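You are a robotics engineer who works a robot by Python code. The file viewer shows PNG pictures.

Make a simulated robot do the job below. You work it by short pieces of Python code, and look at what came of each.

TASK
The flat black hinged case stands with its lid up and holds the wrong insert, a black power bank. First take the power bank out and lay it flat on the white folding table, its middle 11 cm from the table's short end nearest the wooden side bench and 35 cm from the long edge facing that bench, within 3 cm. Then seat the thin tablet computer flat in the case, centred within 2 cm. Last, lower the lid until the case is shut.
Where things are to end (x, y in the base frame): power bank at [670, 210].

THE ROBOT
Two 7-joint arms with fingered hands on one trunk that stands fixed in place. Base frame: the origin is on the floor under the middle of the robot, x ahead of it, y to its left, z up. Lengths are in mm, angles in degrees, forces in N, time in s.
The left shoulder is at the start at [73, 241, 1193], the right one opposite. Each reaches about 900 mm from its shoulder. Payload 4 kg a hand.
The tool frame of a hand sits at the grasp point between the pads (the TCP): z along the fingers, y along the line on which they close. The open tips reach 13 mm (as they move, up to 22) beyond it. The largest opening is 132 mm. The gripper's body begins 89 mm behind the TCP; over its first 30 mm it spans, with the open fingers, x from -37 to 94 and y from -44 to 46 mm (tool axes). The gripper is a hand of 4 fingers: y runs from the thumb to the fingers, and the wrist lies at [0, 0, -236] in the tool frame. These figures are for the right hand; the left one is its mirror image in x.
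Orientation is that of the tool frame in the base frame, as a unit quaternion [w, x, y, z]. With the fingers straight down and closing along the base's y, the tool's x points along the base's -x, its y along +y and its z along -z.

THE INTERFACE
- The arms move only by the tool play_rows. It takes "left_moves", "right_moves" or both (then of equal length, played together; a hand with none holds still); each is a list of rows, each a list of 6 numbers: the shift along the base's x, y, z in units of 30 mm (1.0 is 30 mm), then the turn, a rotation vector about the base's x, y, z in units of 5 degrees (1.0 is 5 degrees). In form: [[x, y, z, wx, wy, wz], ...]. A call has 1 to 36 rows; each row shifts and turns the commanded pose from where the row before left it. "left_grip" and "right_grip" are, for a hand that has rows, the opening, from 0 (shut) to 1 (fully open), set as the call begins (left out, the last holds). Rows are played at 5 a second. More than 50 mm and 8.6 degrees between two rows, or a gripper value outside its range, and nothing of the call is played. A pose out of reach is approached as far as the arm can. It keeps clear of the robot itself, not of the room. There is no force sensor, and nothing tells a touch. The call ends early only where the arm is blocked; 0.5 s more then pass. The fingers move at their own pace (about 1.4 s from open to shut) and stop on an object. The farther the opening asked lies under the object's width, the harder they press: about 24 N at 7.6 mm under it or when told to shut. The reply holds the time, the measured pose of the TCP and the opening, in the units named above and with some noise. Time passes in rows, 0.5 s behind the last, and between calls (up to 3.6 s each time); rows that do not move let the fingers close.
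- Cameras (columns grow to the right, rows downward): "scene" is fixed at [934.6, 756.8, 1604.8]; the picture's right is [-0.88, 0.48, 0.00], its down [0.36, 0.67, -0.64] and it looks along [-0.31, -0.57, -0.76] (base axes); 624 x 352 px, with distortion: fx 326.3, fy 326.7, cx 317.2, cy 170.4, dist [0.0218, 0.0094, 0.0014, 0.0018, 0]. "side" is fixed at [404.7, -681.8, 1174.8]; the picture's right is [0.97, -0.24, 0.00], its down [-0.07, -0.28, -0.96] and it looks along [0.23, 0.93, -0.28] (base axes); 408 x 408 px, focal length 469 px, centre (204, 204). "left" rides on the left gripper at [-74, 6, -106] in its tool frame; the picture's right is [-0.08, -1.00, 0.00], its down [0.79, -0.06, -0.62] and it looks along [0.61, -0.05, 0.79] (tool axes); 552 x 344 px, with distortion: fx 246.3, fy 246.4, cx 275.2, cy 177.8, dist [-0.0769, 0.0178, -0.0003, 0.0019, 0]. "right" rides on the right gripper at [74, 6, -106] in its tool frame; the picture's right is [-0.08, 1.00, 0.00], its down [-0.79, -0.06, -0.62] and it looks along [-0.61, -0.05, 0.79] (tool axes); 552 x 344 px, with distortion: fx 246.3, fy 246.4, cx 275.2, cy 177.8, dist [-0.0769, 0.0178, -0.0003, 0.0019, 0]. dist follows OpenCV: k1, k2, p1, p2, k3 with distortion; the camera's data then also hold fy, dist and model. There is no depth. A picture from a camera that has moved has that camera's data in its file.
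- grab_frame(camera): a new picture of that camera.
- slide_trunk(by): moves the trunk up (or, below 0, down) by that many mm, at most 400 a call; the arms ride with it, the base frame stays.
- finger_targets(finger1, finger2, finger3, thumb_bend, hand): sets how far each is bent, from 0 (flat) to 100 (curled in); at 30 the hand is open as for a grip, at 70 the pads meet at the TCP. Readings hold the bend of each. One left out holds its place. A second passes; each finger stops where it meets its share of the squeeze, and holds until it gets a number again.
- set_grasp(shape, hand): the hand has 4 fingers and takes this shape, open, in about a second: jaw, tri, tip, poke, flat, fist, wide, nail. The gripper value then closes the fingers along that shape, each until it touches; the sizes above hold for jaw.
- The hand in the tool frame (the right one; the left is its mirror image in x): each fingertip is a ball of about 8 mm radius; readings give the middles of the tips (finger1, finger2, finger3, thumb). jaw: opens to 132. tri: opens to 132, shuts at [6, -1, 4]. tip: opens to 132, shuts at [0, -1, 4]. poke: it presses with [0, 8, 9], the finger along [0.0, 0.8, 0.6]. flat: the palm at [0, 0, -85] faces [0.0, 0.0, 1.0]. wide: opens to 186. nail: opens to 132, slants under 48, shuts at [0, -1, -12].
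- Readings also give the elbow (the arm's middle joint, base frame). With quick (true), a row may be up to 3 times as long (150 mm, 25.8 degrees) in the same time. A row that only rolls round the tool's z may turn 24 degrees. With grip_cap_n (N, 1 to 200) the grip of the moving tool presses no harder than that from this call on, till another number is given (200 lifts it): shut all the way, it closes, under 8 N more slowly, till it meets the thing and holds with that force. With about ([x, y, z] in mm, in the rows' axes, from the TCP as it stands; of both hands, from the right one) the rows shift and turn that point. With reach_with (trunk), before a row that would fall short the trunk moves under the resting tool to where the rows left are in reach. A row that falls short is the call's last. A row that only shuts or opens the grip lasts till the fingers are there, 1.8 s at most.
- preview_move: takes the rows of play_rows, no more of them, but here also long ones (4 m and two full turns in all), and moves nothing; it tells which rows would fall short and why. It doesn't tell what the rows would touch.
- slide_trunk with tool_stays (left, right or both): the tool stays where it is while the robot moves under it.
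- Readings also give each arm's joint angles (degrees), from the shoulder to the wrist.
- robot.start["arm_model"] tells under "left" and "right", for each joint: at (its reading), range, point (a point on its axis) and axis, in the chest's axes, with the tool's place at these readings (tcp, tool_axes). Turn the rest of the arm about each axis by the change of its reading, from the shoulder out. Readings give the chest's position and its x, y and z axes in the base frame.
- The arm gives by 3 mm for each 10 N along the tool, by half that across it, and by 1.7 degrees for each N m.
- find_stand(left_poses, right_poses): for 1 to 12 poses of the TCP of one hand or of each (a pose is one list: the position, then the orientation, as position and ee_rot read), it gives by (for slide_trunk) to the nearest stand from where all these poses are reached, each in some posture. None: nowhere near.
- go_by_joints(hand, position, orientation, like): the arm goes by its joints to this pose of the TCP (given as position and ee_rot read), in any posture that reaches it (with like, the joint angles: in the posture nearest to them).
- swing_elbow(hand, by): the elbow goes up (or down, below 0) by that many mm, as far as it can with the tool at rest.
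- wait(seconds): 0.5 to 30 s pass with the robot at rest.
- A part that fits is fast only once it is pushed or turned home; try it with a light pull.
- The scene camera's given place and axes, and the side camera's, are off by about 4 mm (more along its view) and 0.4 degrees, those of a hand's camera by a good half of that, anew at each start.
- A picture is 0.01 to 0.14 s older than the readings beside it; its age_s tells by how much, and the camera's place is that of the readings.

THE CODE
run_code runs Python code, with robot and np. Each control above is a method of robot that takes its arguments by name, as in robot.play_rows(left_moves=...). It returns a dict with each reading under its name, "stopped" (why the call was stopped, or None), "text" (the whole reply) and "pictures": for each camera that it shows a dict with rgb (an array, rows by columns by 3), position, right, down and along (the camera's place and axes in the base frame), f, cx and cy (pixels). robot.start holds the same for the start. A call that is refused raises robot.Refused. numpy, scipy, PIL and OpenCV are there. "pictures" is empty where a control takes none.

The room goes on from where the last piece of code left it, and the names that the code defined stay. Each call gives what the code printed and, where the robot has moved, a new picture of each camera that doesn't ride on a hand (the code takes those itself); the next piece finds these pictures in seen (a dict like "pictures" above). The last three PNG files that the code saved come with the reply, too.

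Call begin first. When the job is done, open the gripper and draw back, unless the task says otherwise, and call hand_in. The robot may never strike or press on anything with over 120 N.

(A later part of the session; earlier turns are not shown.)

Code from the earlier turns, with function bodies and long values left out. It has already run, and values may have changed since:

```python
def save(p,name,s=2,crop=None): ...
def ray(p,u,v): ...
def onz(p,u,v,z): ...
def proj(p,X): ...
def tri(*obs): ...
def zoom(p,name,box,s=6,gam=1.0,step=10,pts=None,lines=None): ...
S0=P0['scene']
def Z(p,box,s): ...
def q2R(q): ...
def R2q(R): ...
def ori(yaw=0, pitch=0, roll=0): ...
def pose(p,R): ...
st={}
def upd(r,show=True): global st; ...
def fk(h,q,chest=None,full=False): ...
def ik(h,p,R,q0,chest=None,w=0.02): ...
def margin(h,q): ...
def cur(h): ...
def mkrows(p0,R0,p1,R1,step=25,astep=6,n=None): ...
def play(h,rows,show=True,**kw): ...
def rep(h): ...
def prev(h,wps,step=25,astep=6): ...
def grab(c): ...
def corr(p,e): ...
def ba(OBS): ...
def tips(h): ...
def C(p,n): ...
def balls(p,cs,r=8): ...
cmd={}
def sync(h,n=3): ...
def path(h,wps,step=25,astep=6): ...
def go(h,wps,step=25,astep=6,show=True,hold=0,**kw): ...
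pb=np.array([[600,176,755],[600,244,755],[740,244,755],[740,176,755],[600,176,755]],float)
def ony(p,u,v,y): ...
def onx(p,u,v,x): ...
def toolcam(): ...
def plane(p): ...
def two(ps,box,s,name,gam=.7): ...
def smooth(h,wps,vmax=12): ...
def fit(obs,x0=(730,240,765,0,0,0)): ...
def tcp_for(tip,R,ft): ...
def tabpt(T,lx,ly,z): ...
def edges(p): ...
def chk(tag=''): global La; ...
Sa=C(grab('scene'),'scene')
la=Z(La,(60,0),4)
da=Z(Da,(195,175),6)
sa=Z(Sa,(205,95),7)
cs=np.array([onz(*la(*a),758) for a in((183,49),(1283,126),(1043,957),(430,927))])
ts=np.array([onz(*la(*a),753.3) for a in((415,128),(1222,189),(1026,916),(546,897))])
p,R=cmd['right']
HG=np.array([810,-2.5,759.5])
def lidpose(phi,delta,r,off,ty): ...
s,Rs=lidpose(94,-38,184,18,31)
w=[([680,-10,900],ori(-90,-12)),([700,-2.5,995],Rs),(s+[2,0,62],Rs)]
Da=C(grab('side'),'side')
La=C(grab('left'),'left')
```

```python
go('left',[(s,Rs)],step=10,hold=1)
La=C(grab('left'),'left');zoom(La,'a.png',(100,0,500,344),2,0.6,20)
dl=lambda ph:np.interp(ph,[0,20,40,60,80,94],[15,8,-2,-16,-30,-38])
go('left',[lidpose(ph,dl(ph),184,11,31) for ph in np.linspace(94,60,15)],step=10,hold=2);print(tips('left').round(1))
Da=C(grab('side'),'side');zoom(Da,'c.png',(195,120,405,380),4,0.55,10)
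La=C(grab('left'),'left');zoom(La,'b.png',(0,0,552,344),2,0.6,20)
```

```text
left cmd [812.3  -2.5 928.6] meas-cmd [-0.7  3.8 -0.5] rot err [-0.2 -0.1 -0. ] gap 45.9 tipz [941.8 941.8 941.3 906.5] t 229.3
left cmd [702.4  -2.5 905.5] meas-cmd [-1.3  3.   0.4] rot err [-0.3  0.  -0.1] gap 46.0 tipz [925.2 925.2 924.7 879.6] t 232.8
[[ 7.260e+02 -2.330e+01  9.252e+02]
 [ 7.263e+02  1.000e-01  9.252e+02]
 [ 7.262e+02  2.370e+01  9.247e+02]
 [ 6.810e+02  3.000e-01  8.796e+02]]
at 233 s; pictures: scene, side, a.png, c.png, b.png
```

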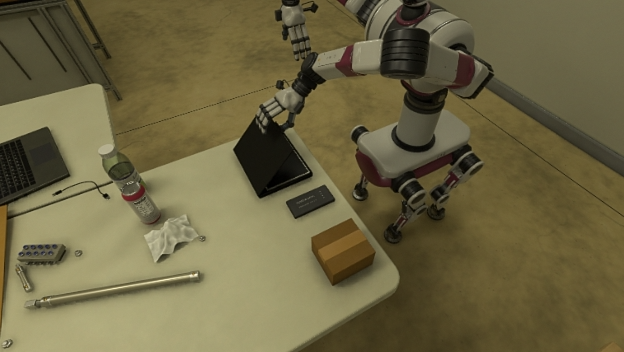

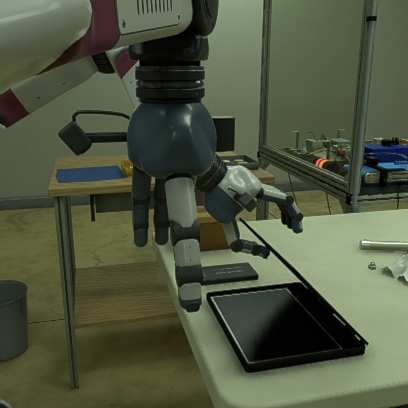

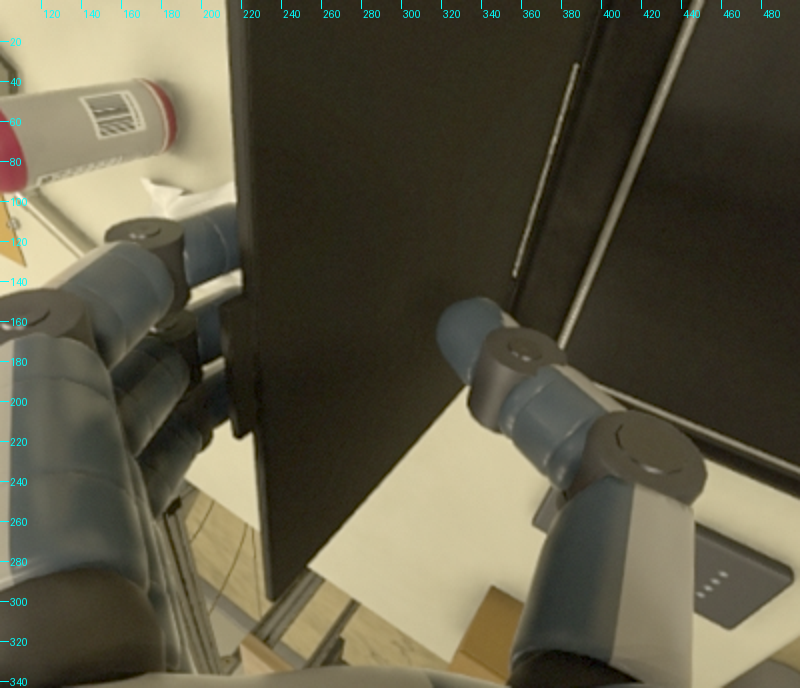

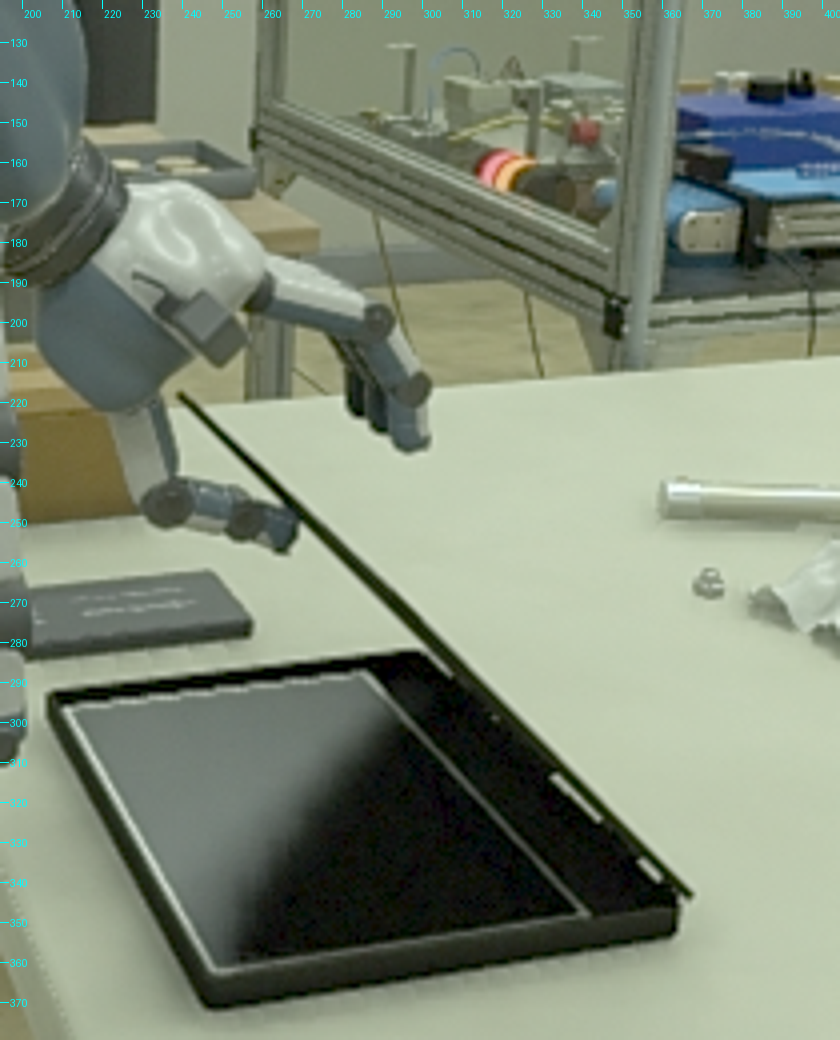

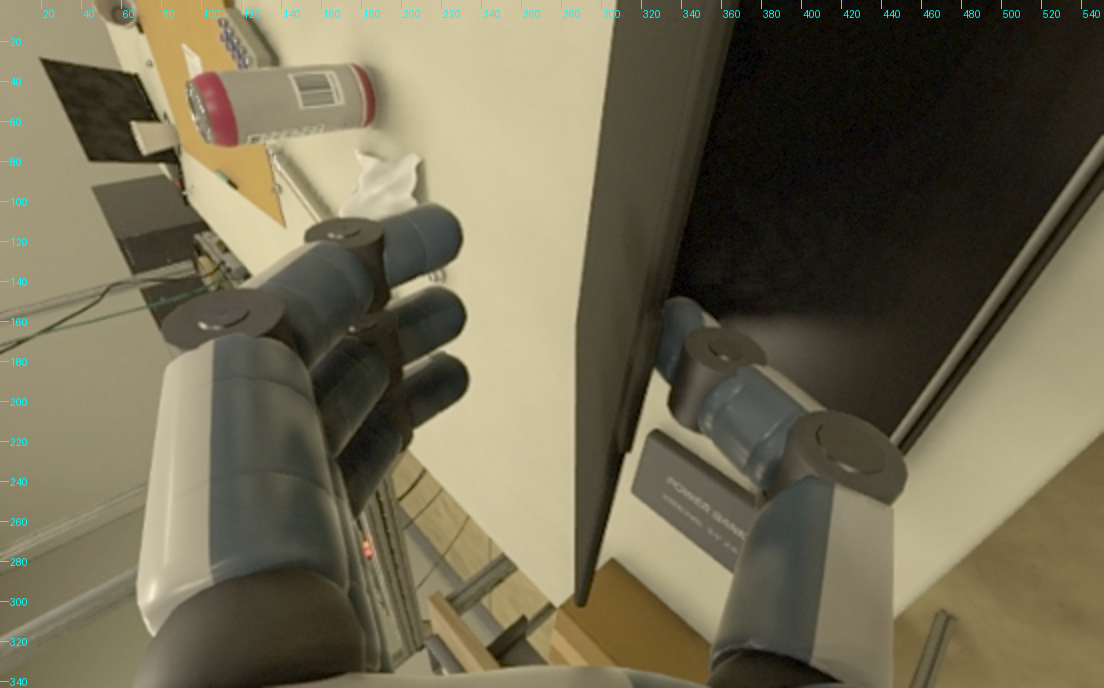

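```python
th=np.array(st['left_fingertips'][3]);print(th)
Rl=ori(-90,-48)
def thumbpose(x,z,R=None,y=-4.5):
    R=Rl if R is None else R
    return np.array([x,y,z])-R.apply(th),R
def arc(r,a): return thumbpose(HG[0]-r*np.cos(np.radians(a)),HG[2]+r*np.sin(np.radians(a)))
w=[arc(r,a) for r,a in zip(np.linspace(176,187,16),np.linspace(42,11,16))]
prev('left',w+[thumbpose(604,752),thumbpose(570,760)])
go('left',w,step=8,hold=2);print(tips('left').round(1));rep('left')
Da=C(grab('side'),'side');zoom(Da,'c.png',(170,200,390,390),5,0.55,10)
La=C(grab('left'),'left');zoom(La,'b.png',(180,40,500,300),4,0.5,20,lines=balls(La,tips('left')[3:]))
```

```text
[ -0.1 -32.9   3.8]
every row is in reach
left fingertips at the last pose, as now bent (base frame): [[614.0, -25.0, 807.0], [614.0, -2.0, 807.0], [614.0, 21.0, 806.0], [570.0, -2.0, 760.0]]
left cmd [645.6  -4.4 822.2] meas-cmd [1.4 3.  0.1] rot err [-0.1  0.3 -0.1] gap 45.7 tipz [842.3 842.4 841.9 795.4] t 236.5
[[671.3 -25.2 842.3]
 [671.6  -1.8 842.4]
 [671.5  21.8 841.9]
 [627.7  -1.5 795.4]]
left t 236.5 [647.   -1.4 822.3] yaw/pitch/roll [-90.2 -47.7  -0.3] gap 45.7 J [140.5, 4.5, 52.6, 116.1, -130.2, -69.0, 127.0] chest [141.2, -0.6, 1061.8]
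at 237 s; pictures: scene, side, c.png, b.png
```

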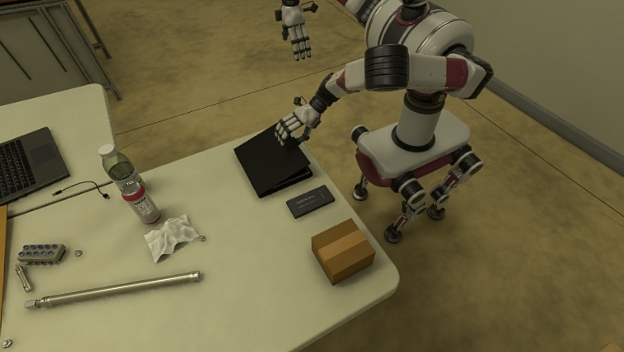

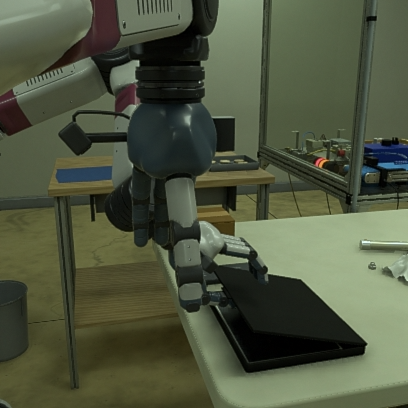

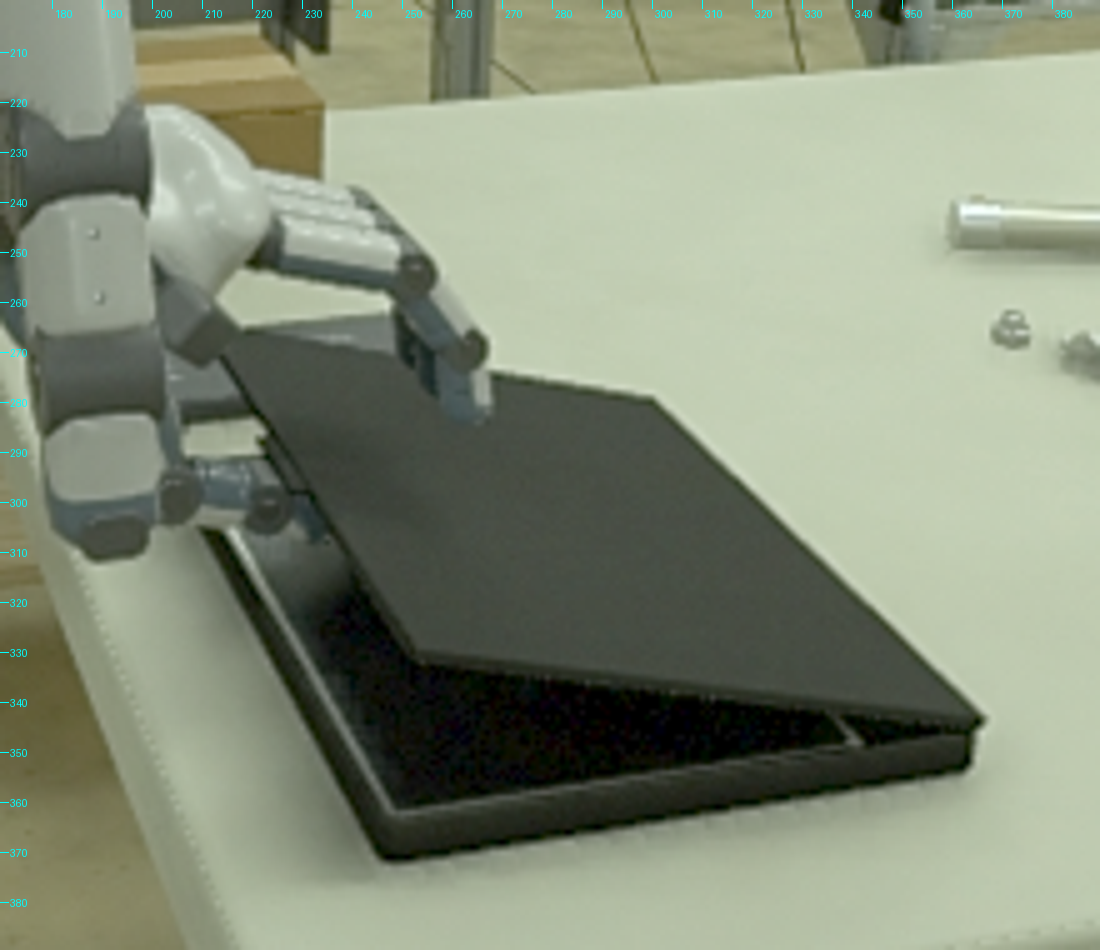

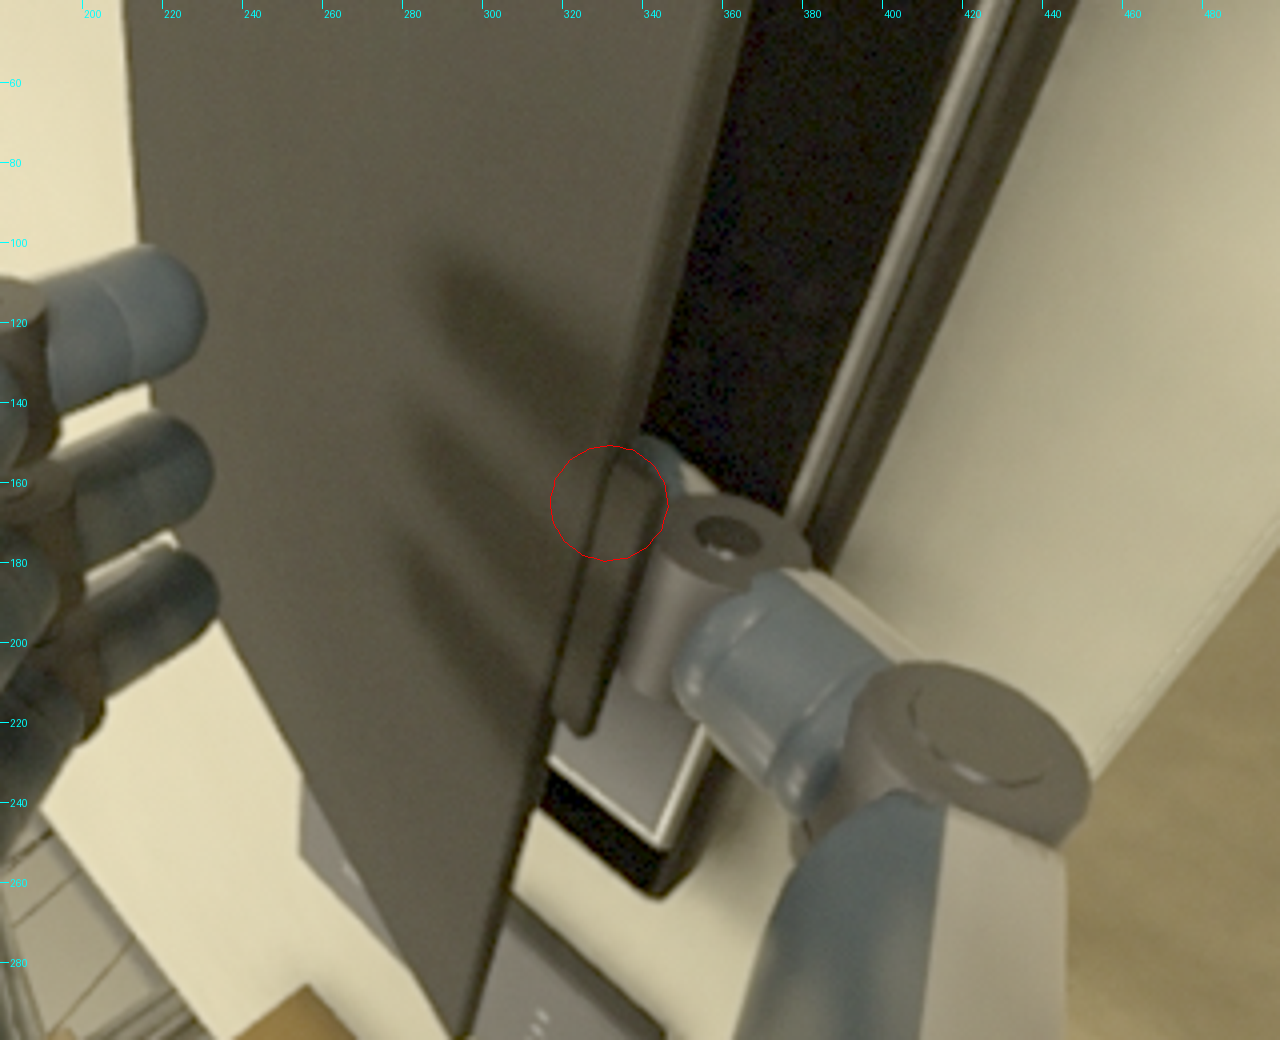

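```python
la=Z(La,(180,40),4);da=Z(Da,(170,200),5)
for n,a,b in(('tab near',(657,470),(289,491)),('tab far',(592,733),(259,438)),('root near',(618,453),(312,491))):
    X,e=tri(la(*a),da(*b));d=X-HG;print(n,X,e,'r',np.hypot(d[0],d[2]).round(1),'phi',np.degrees(np.arctan2(d[2],-d[0])).round(1))
print('lid corner',ony(*da(418,660),-120).round(1),ony(*da(984,719),-120).round(1))
print('case front',onz(*la(665,897),744).round(1),ony(*da(383,858),-120).round(1))
go('left',[thumbpose(620,785),thumbpose(613,774)],step=4,hold=2);print(tips('left').round(1))
La=C(grab('left'),'left');zoom(La,'b.png',(220,60,480,290),4,0.5,20,lines=balls(La,tips('left')[3:]))
Da=C(grab('side'),'side');zoom(Da,'c.png',(180,260,300,390),7,0.55,10)
```

```text
tab near [611.1 -24.7 817.7] [0.2, 0.2] r 207.2 phi 16.3
tab far [611.3  15.  816.7] [1.5, 1.5] r 206.8 phi 16.1
root near [618.8 -21.9 814.6] [1.3, 1.3] r 199.0 phi 16.1
lid corner [ 621.  -120.   811.7] [ 808.2 -120.   763.8]
case front [613.2 129.8 744. ] [ 612.5 -120.   747.5]
left cmd [632.2  -4.4 801. ] meas-cmd [-1.3  2.6 -1. ] rot err [-0.1  0.3 -0.1] gap 45.7 tipz [820.  820.1 819.6 773.1] t 238.6
[[655.2 -25.6 820. ]
 [655.5  -2.2 820.1]
 [655.4  21.4 819.6]
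 [611.6  -1.9 773.1]]
at 239 s; pictures: scene, side, b.png, c.png
```

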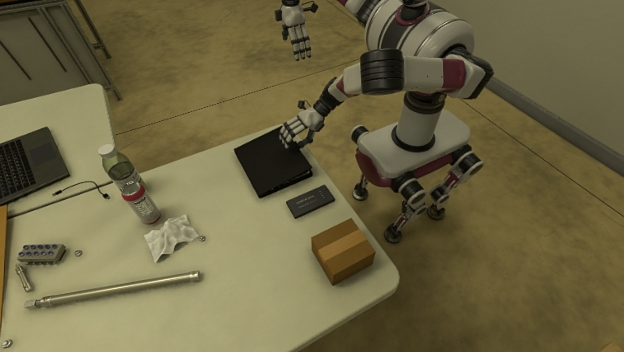

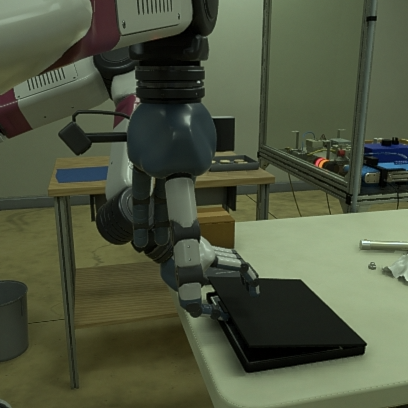

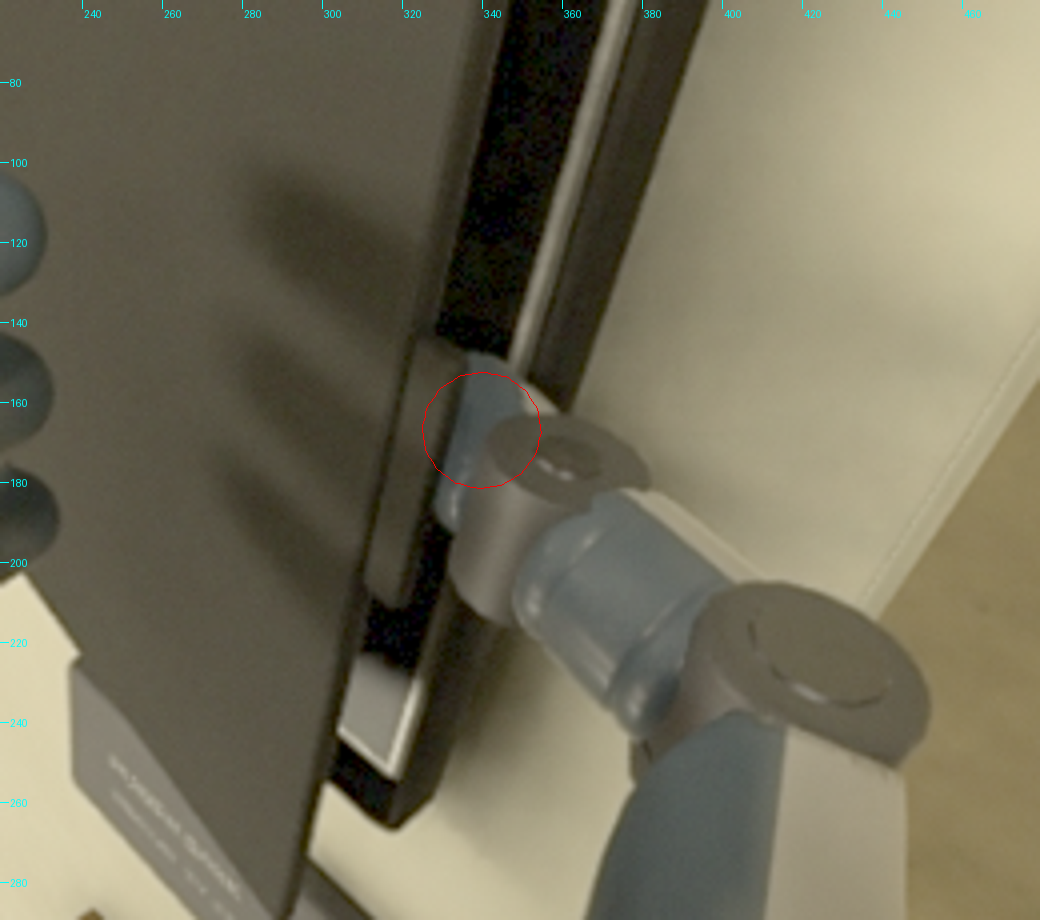

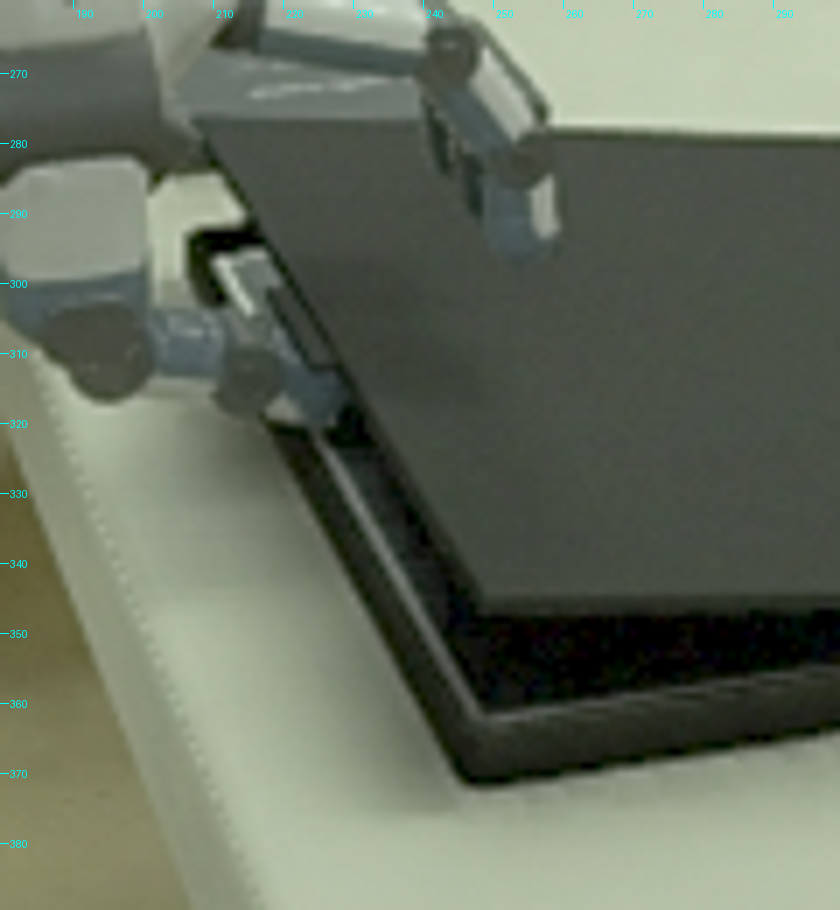

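```python
go('left',[thumbpose(607,769),thumbpose(604.5,764),thumbpose(604,757),thumbpose(603.5,753.5)],step=2,hold=2);print(tips('left').round(1))
La=C(grab('left'),'left');zoom(La,'a.png',(220,60,480,290),3,0.5,20)
Da=C(grab('side'),'side');zoom(Da,'b.png',(180,260,380,390),5,0.55,10)
go('left',[thumbpose(594,753.5)],step=1,hold=1)
go('left',[thumbpose(580,758)],step=4,hold=1);print(tips('left').round(1))
Da=C(grab('side'),'side');zoom(Da,'c.png',(180,260,380,390),6,0.55,10)
```

```text
left cmd [622.7  -4.4 780.5] meas-cmd [-1.5  2.2  7. ] rot err [ 0.1  0.4 -0.3] gap 42.8 tipz [807.3 807.5 807.1 766.7] t 242.1
[[645.4 -26.2 807.3]
 [645.8  -2.8 807.5]
 [645.8  20.8 807.1]
 [603.8  -2.5 766.7]]
left cmd [613.2  -4.4 780.5] meas-cmd [ 1.9  2.6 -0.5] rot err [-0.2  0.  -0.1] gap 46.4 tipz [800.1 800.2 798.9 752.7] t 245.3
left cmd [599.2  -4.4 785. ] meas-cmd [ 0.4  2.2 -1.6] rot err [-0.2  0.  -0.1] gap 46.3 tipz [803.5 803.6 802.3 756.1] t 246.4
[[623.8 -26.  803.5]
 [624.1  -2.6 803.6]
 [624.8  21.1 802.3]
 [579.2  -2.6 756.1]]
at 246 s; pictures: scene, side, a.png, b.png, c.png
```

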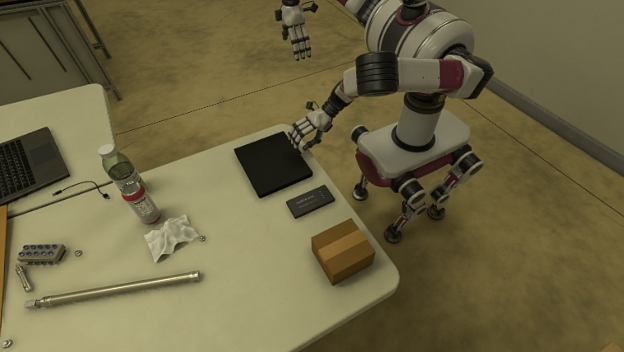

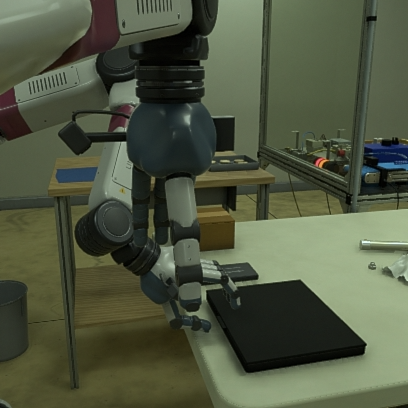

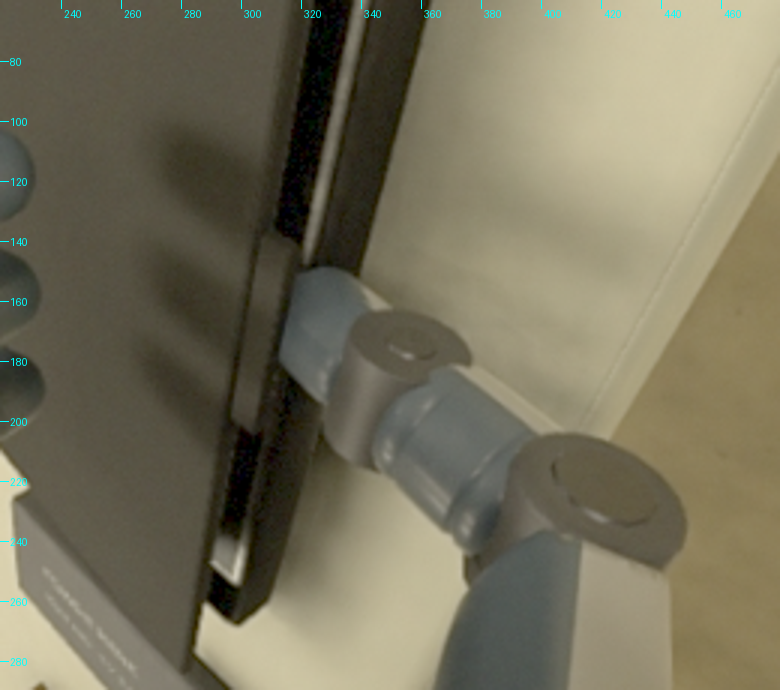

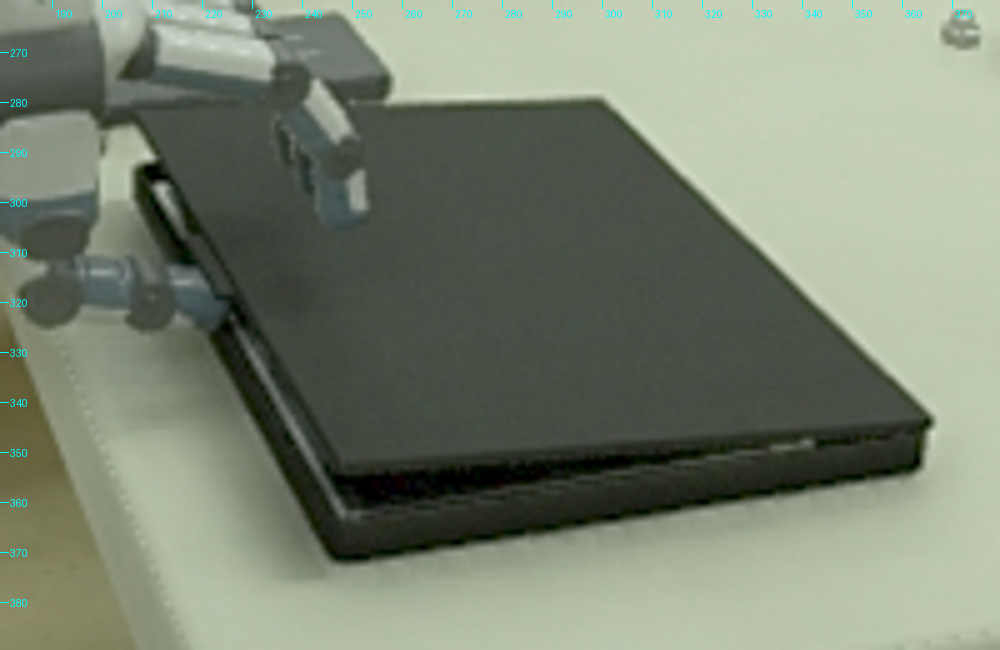

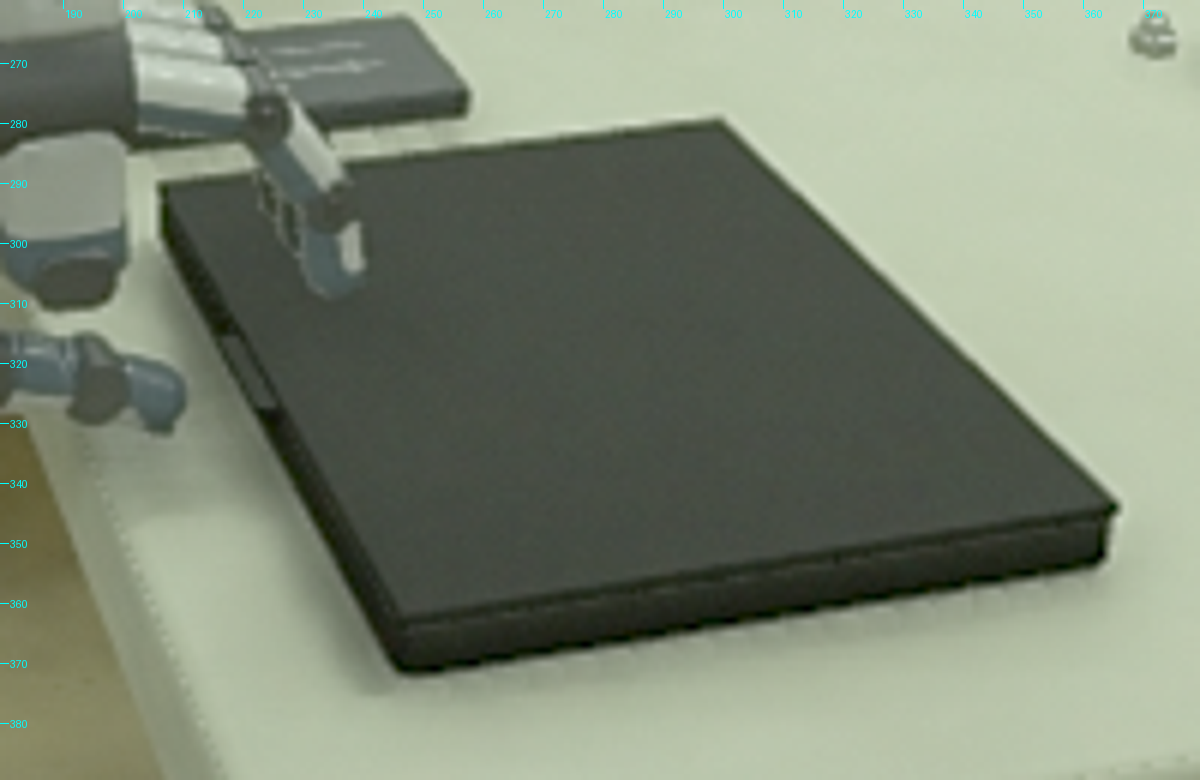

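```python
Lz=C(grab('left'),'left');zoom(Lz,'a.png',(100,0,500,344),3,0.5,20)
w=[([590,0,830],Rl),([620,60,880],ori(-90,-25)),([670,130,880],ori(-90))]
prev('left',w);go('left',w,step=15,hold=1)
go('left',[(None,None)],left_grip=1,hold=2)
La=C(grab('left'),'left');zoom(La,'b.png',(100,0,460,344),3,0.6,20,lines=[pb])
Da=C(grab('side'),'side')
zoom(Da,'c.png',(195,270,375,380),7,0.5,10)
```

```text
every row is in reach
left fingertips at the last pose, as now bent (base frame): [[702.0, 110.0, 875.0], [702.0, 133.0, 875.0], [702.0, 156.0, 873.0], [638.0, 133.0, 876.0]]
left cmd [670. 130. 880.] meas-cmd [ 1.5  2.2 -0.9] rot err [-0.6 -0.  -0. ] gap 46.3 tipz [874.8 874.4 872.8 876. ] t 250.1
left cmd [670. 130. 880.] meas-cmd [ 1.2  1.9 -2.1] rot err [-0.6 -0.1  0.2] gap 131.6 tipz [872.8 872.9 872.2 874.6] t 252.1
at 252 s; pictures: scene, side, a.png, b.png, c.png
```

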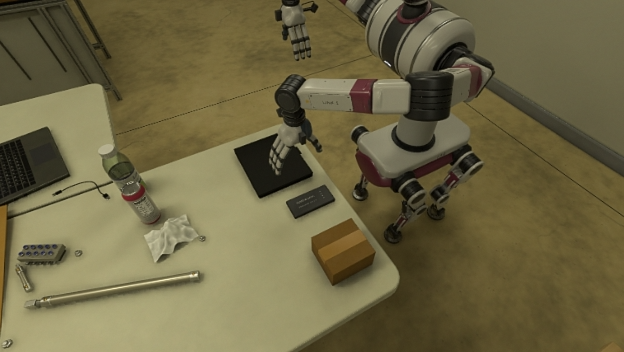

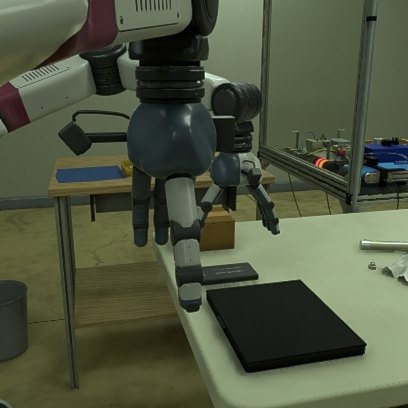

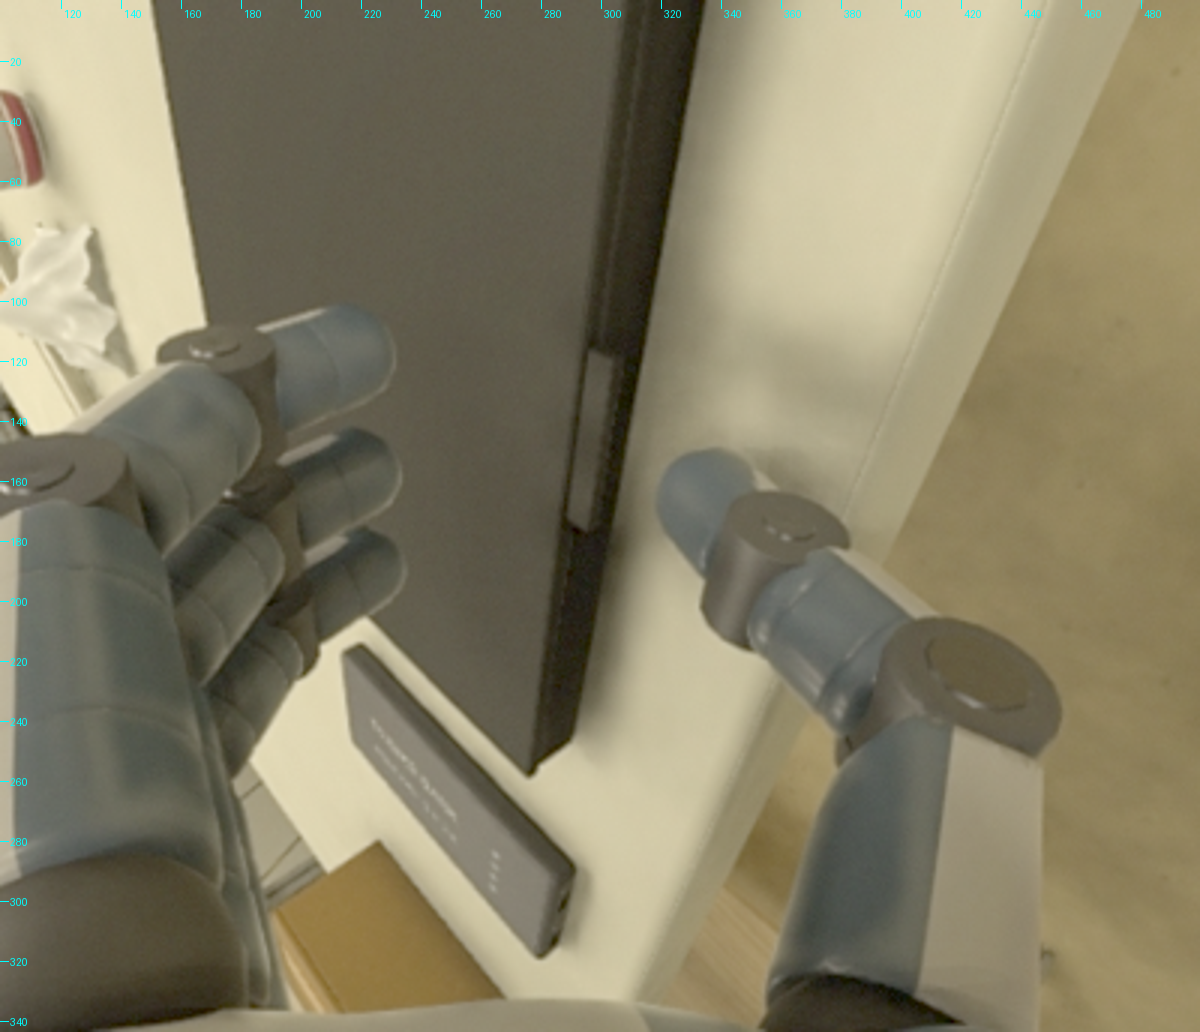

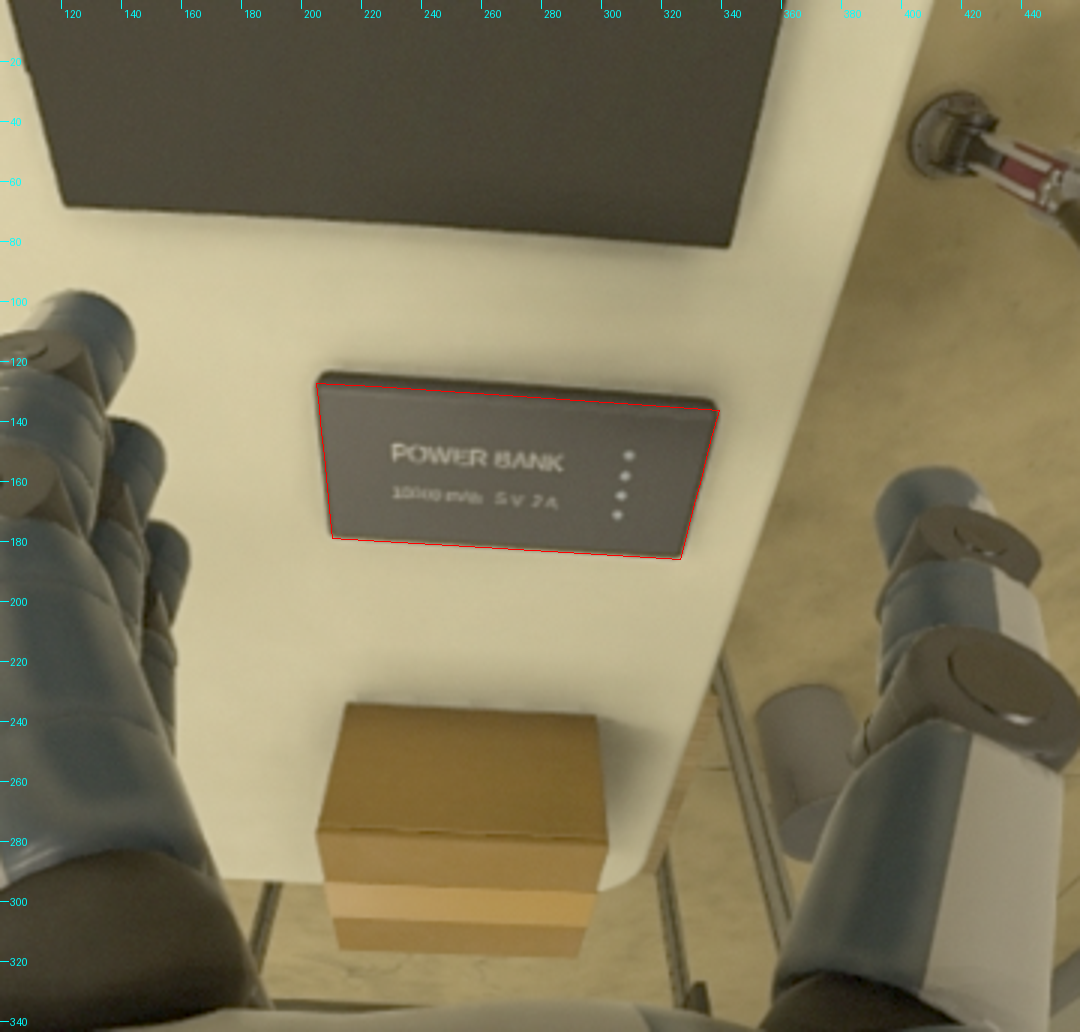

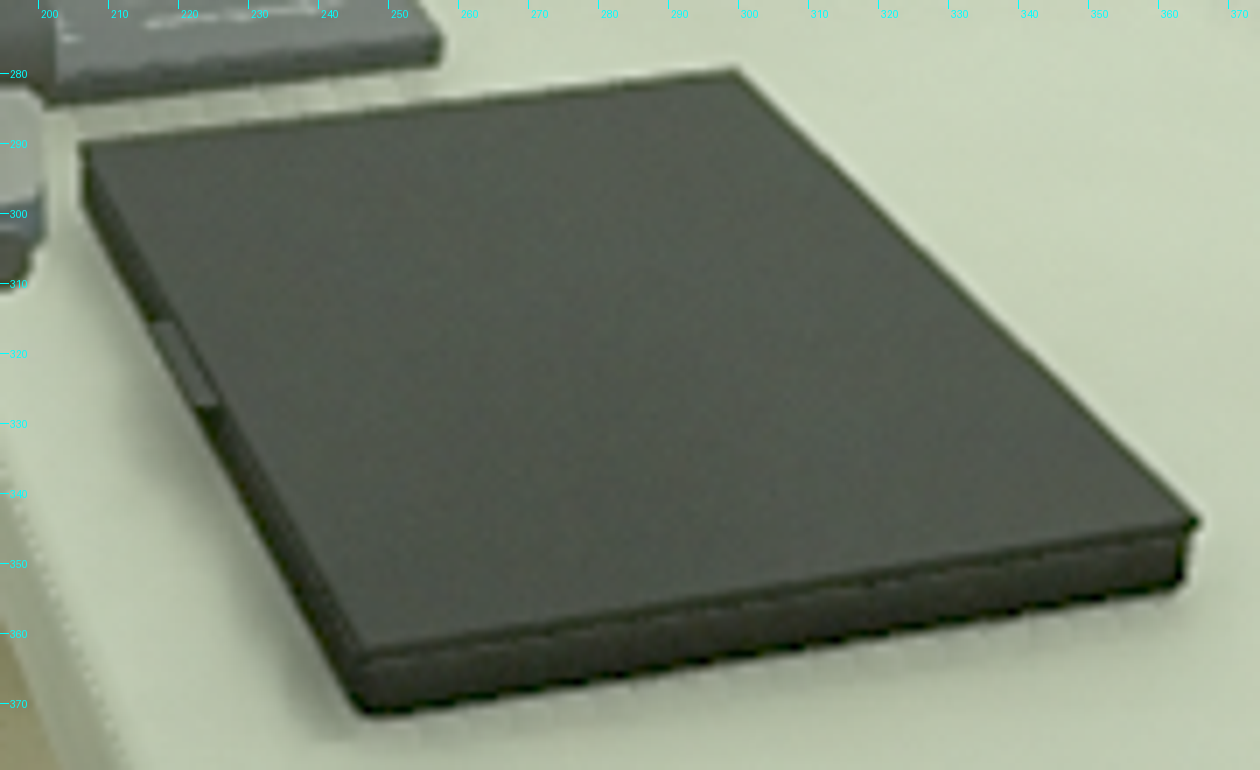

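```python
w=[([590,260,960],ori(-90,-10))]
prev('left',w);go('left',w,step=20,hold=2)
upd(robot.wait(seconds=2))
Sa=grab('scene');two([S0,Sa],(0,90,410,352),2,'a.png',.8)
```

```text
every row is in reach
left fingertips at the last pose, as now bent (base frame): [[665.0, 240.0, 967.0], [665.0, 263.0, 967.0], [665.0, 286.0, 967.0], [516.0, 263.0, 943.0]]
left cmd [590. 260. 960.] meas-cmd [0.3 4.4 0.7] rot err [-0.2 -0.1  0.1] gap 131.6 tipz [968.5 968.7 968.1 944.1] t 254.8
stopped: None t 256.8
left [590.7, 264.5, 960.3] [0.064, 0.704, 0.705, 0.061] gap 131.6 J [153.9, 54.0, 64.4, 112.9, -74.9, -82.3, 54.1] elb [340.1, 503.3, 1189.0]
right [480.5, -268.3, 998.7] [0.0, 0.0, 1.0, -0.001] gap 131.8 J [157.0, 61.1, 73.6, 122.9, 118.1, 97.1, 150.6] elb [301.9, -526.4, 1178.6]
at 257 s; pictures: scene, side, t.png, a.png
```

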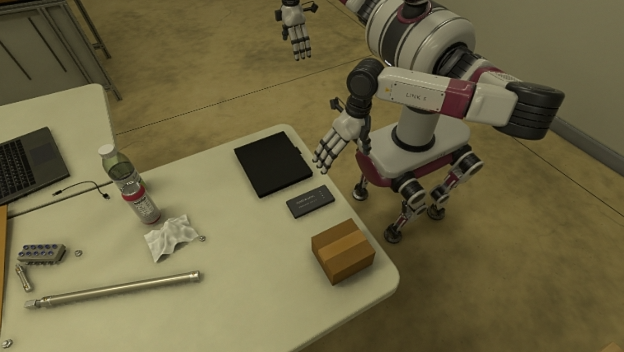

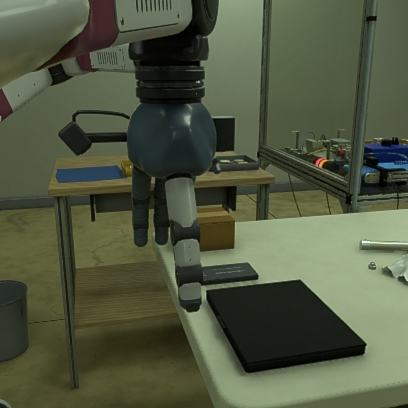

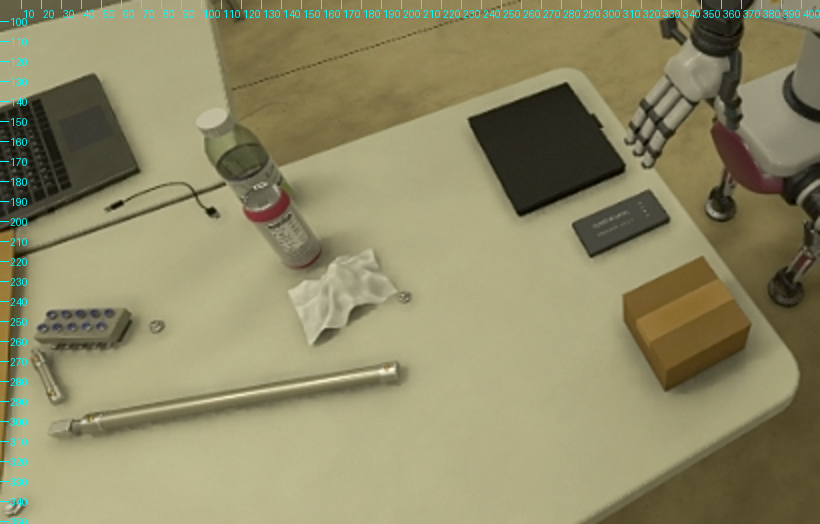

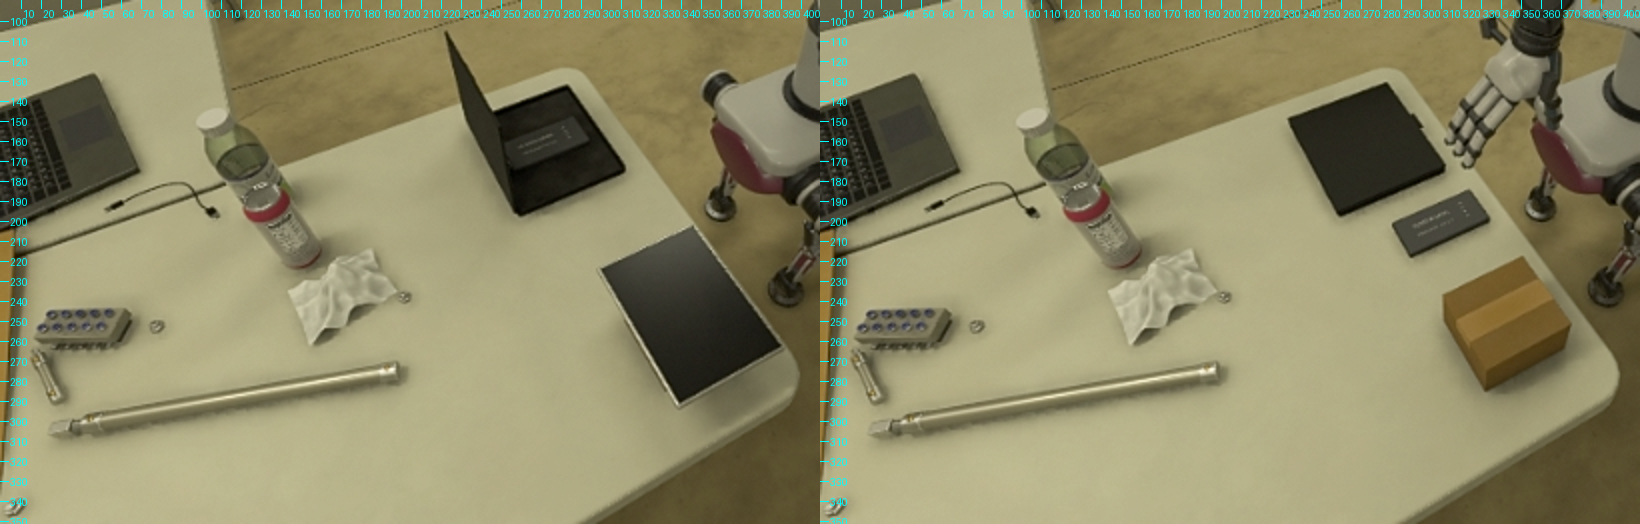

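Request:
hand_in()

```text
Handed in.
```

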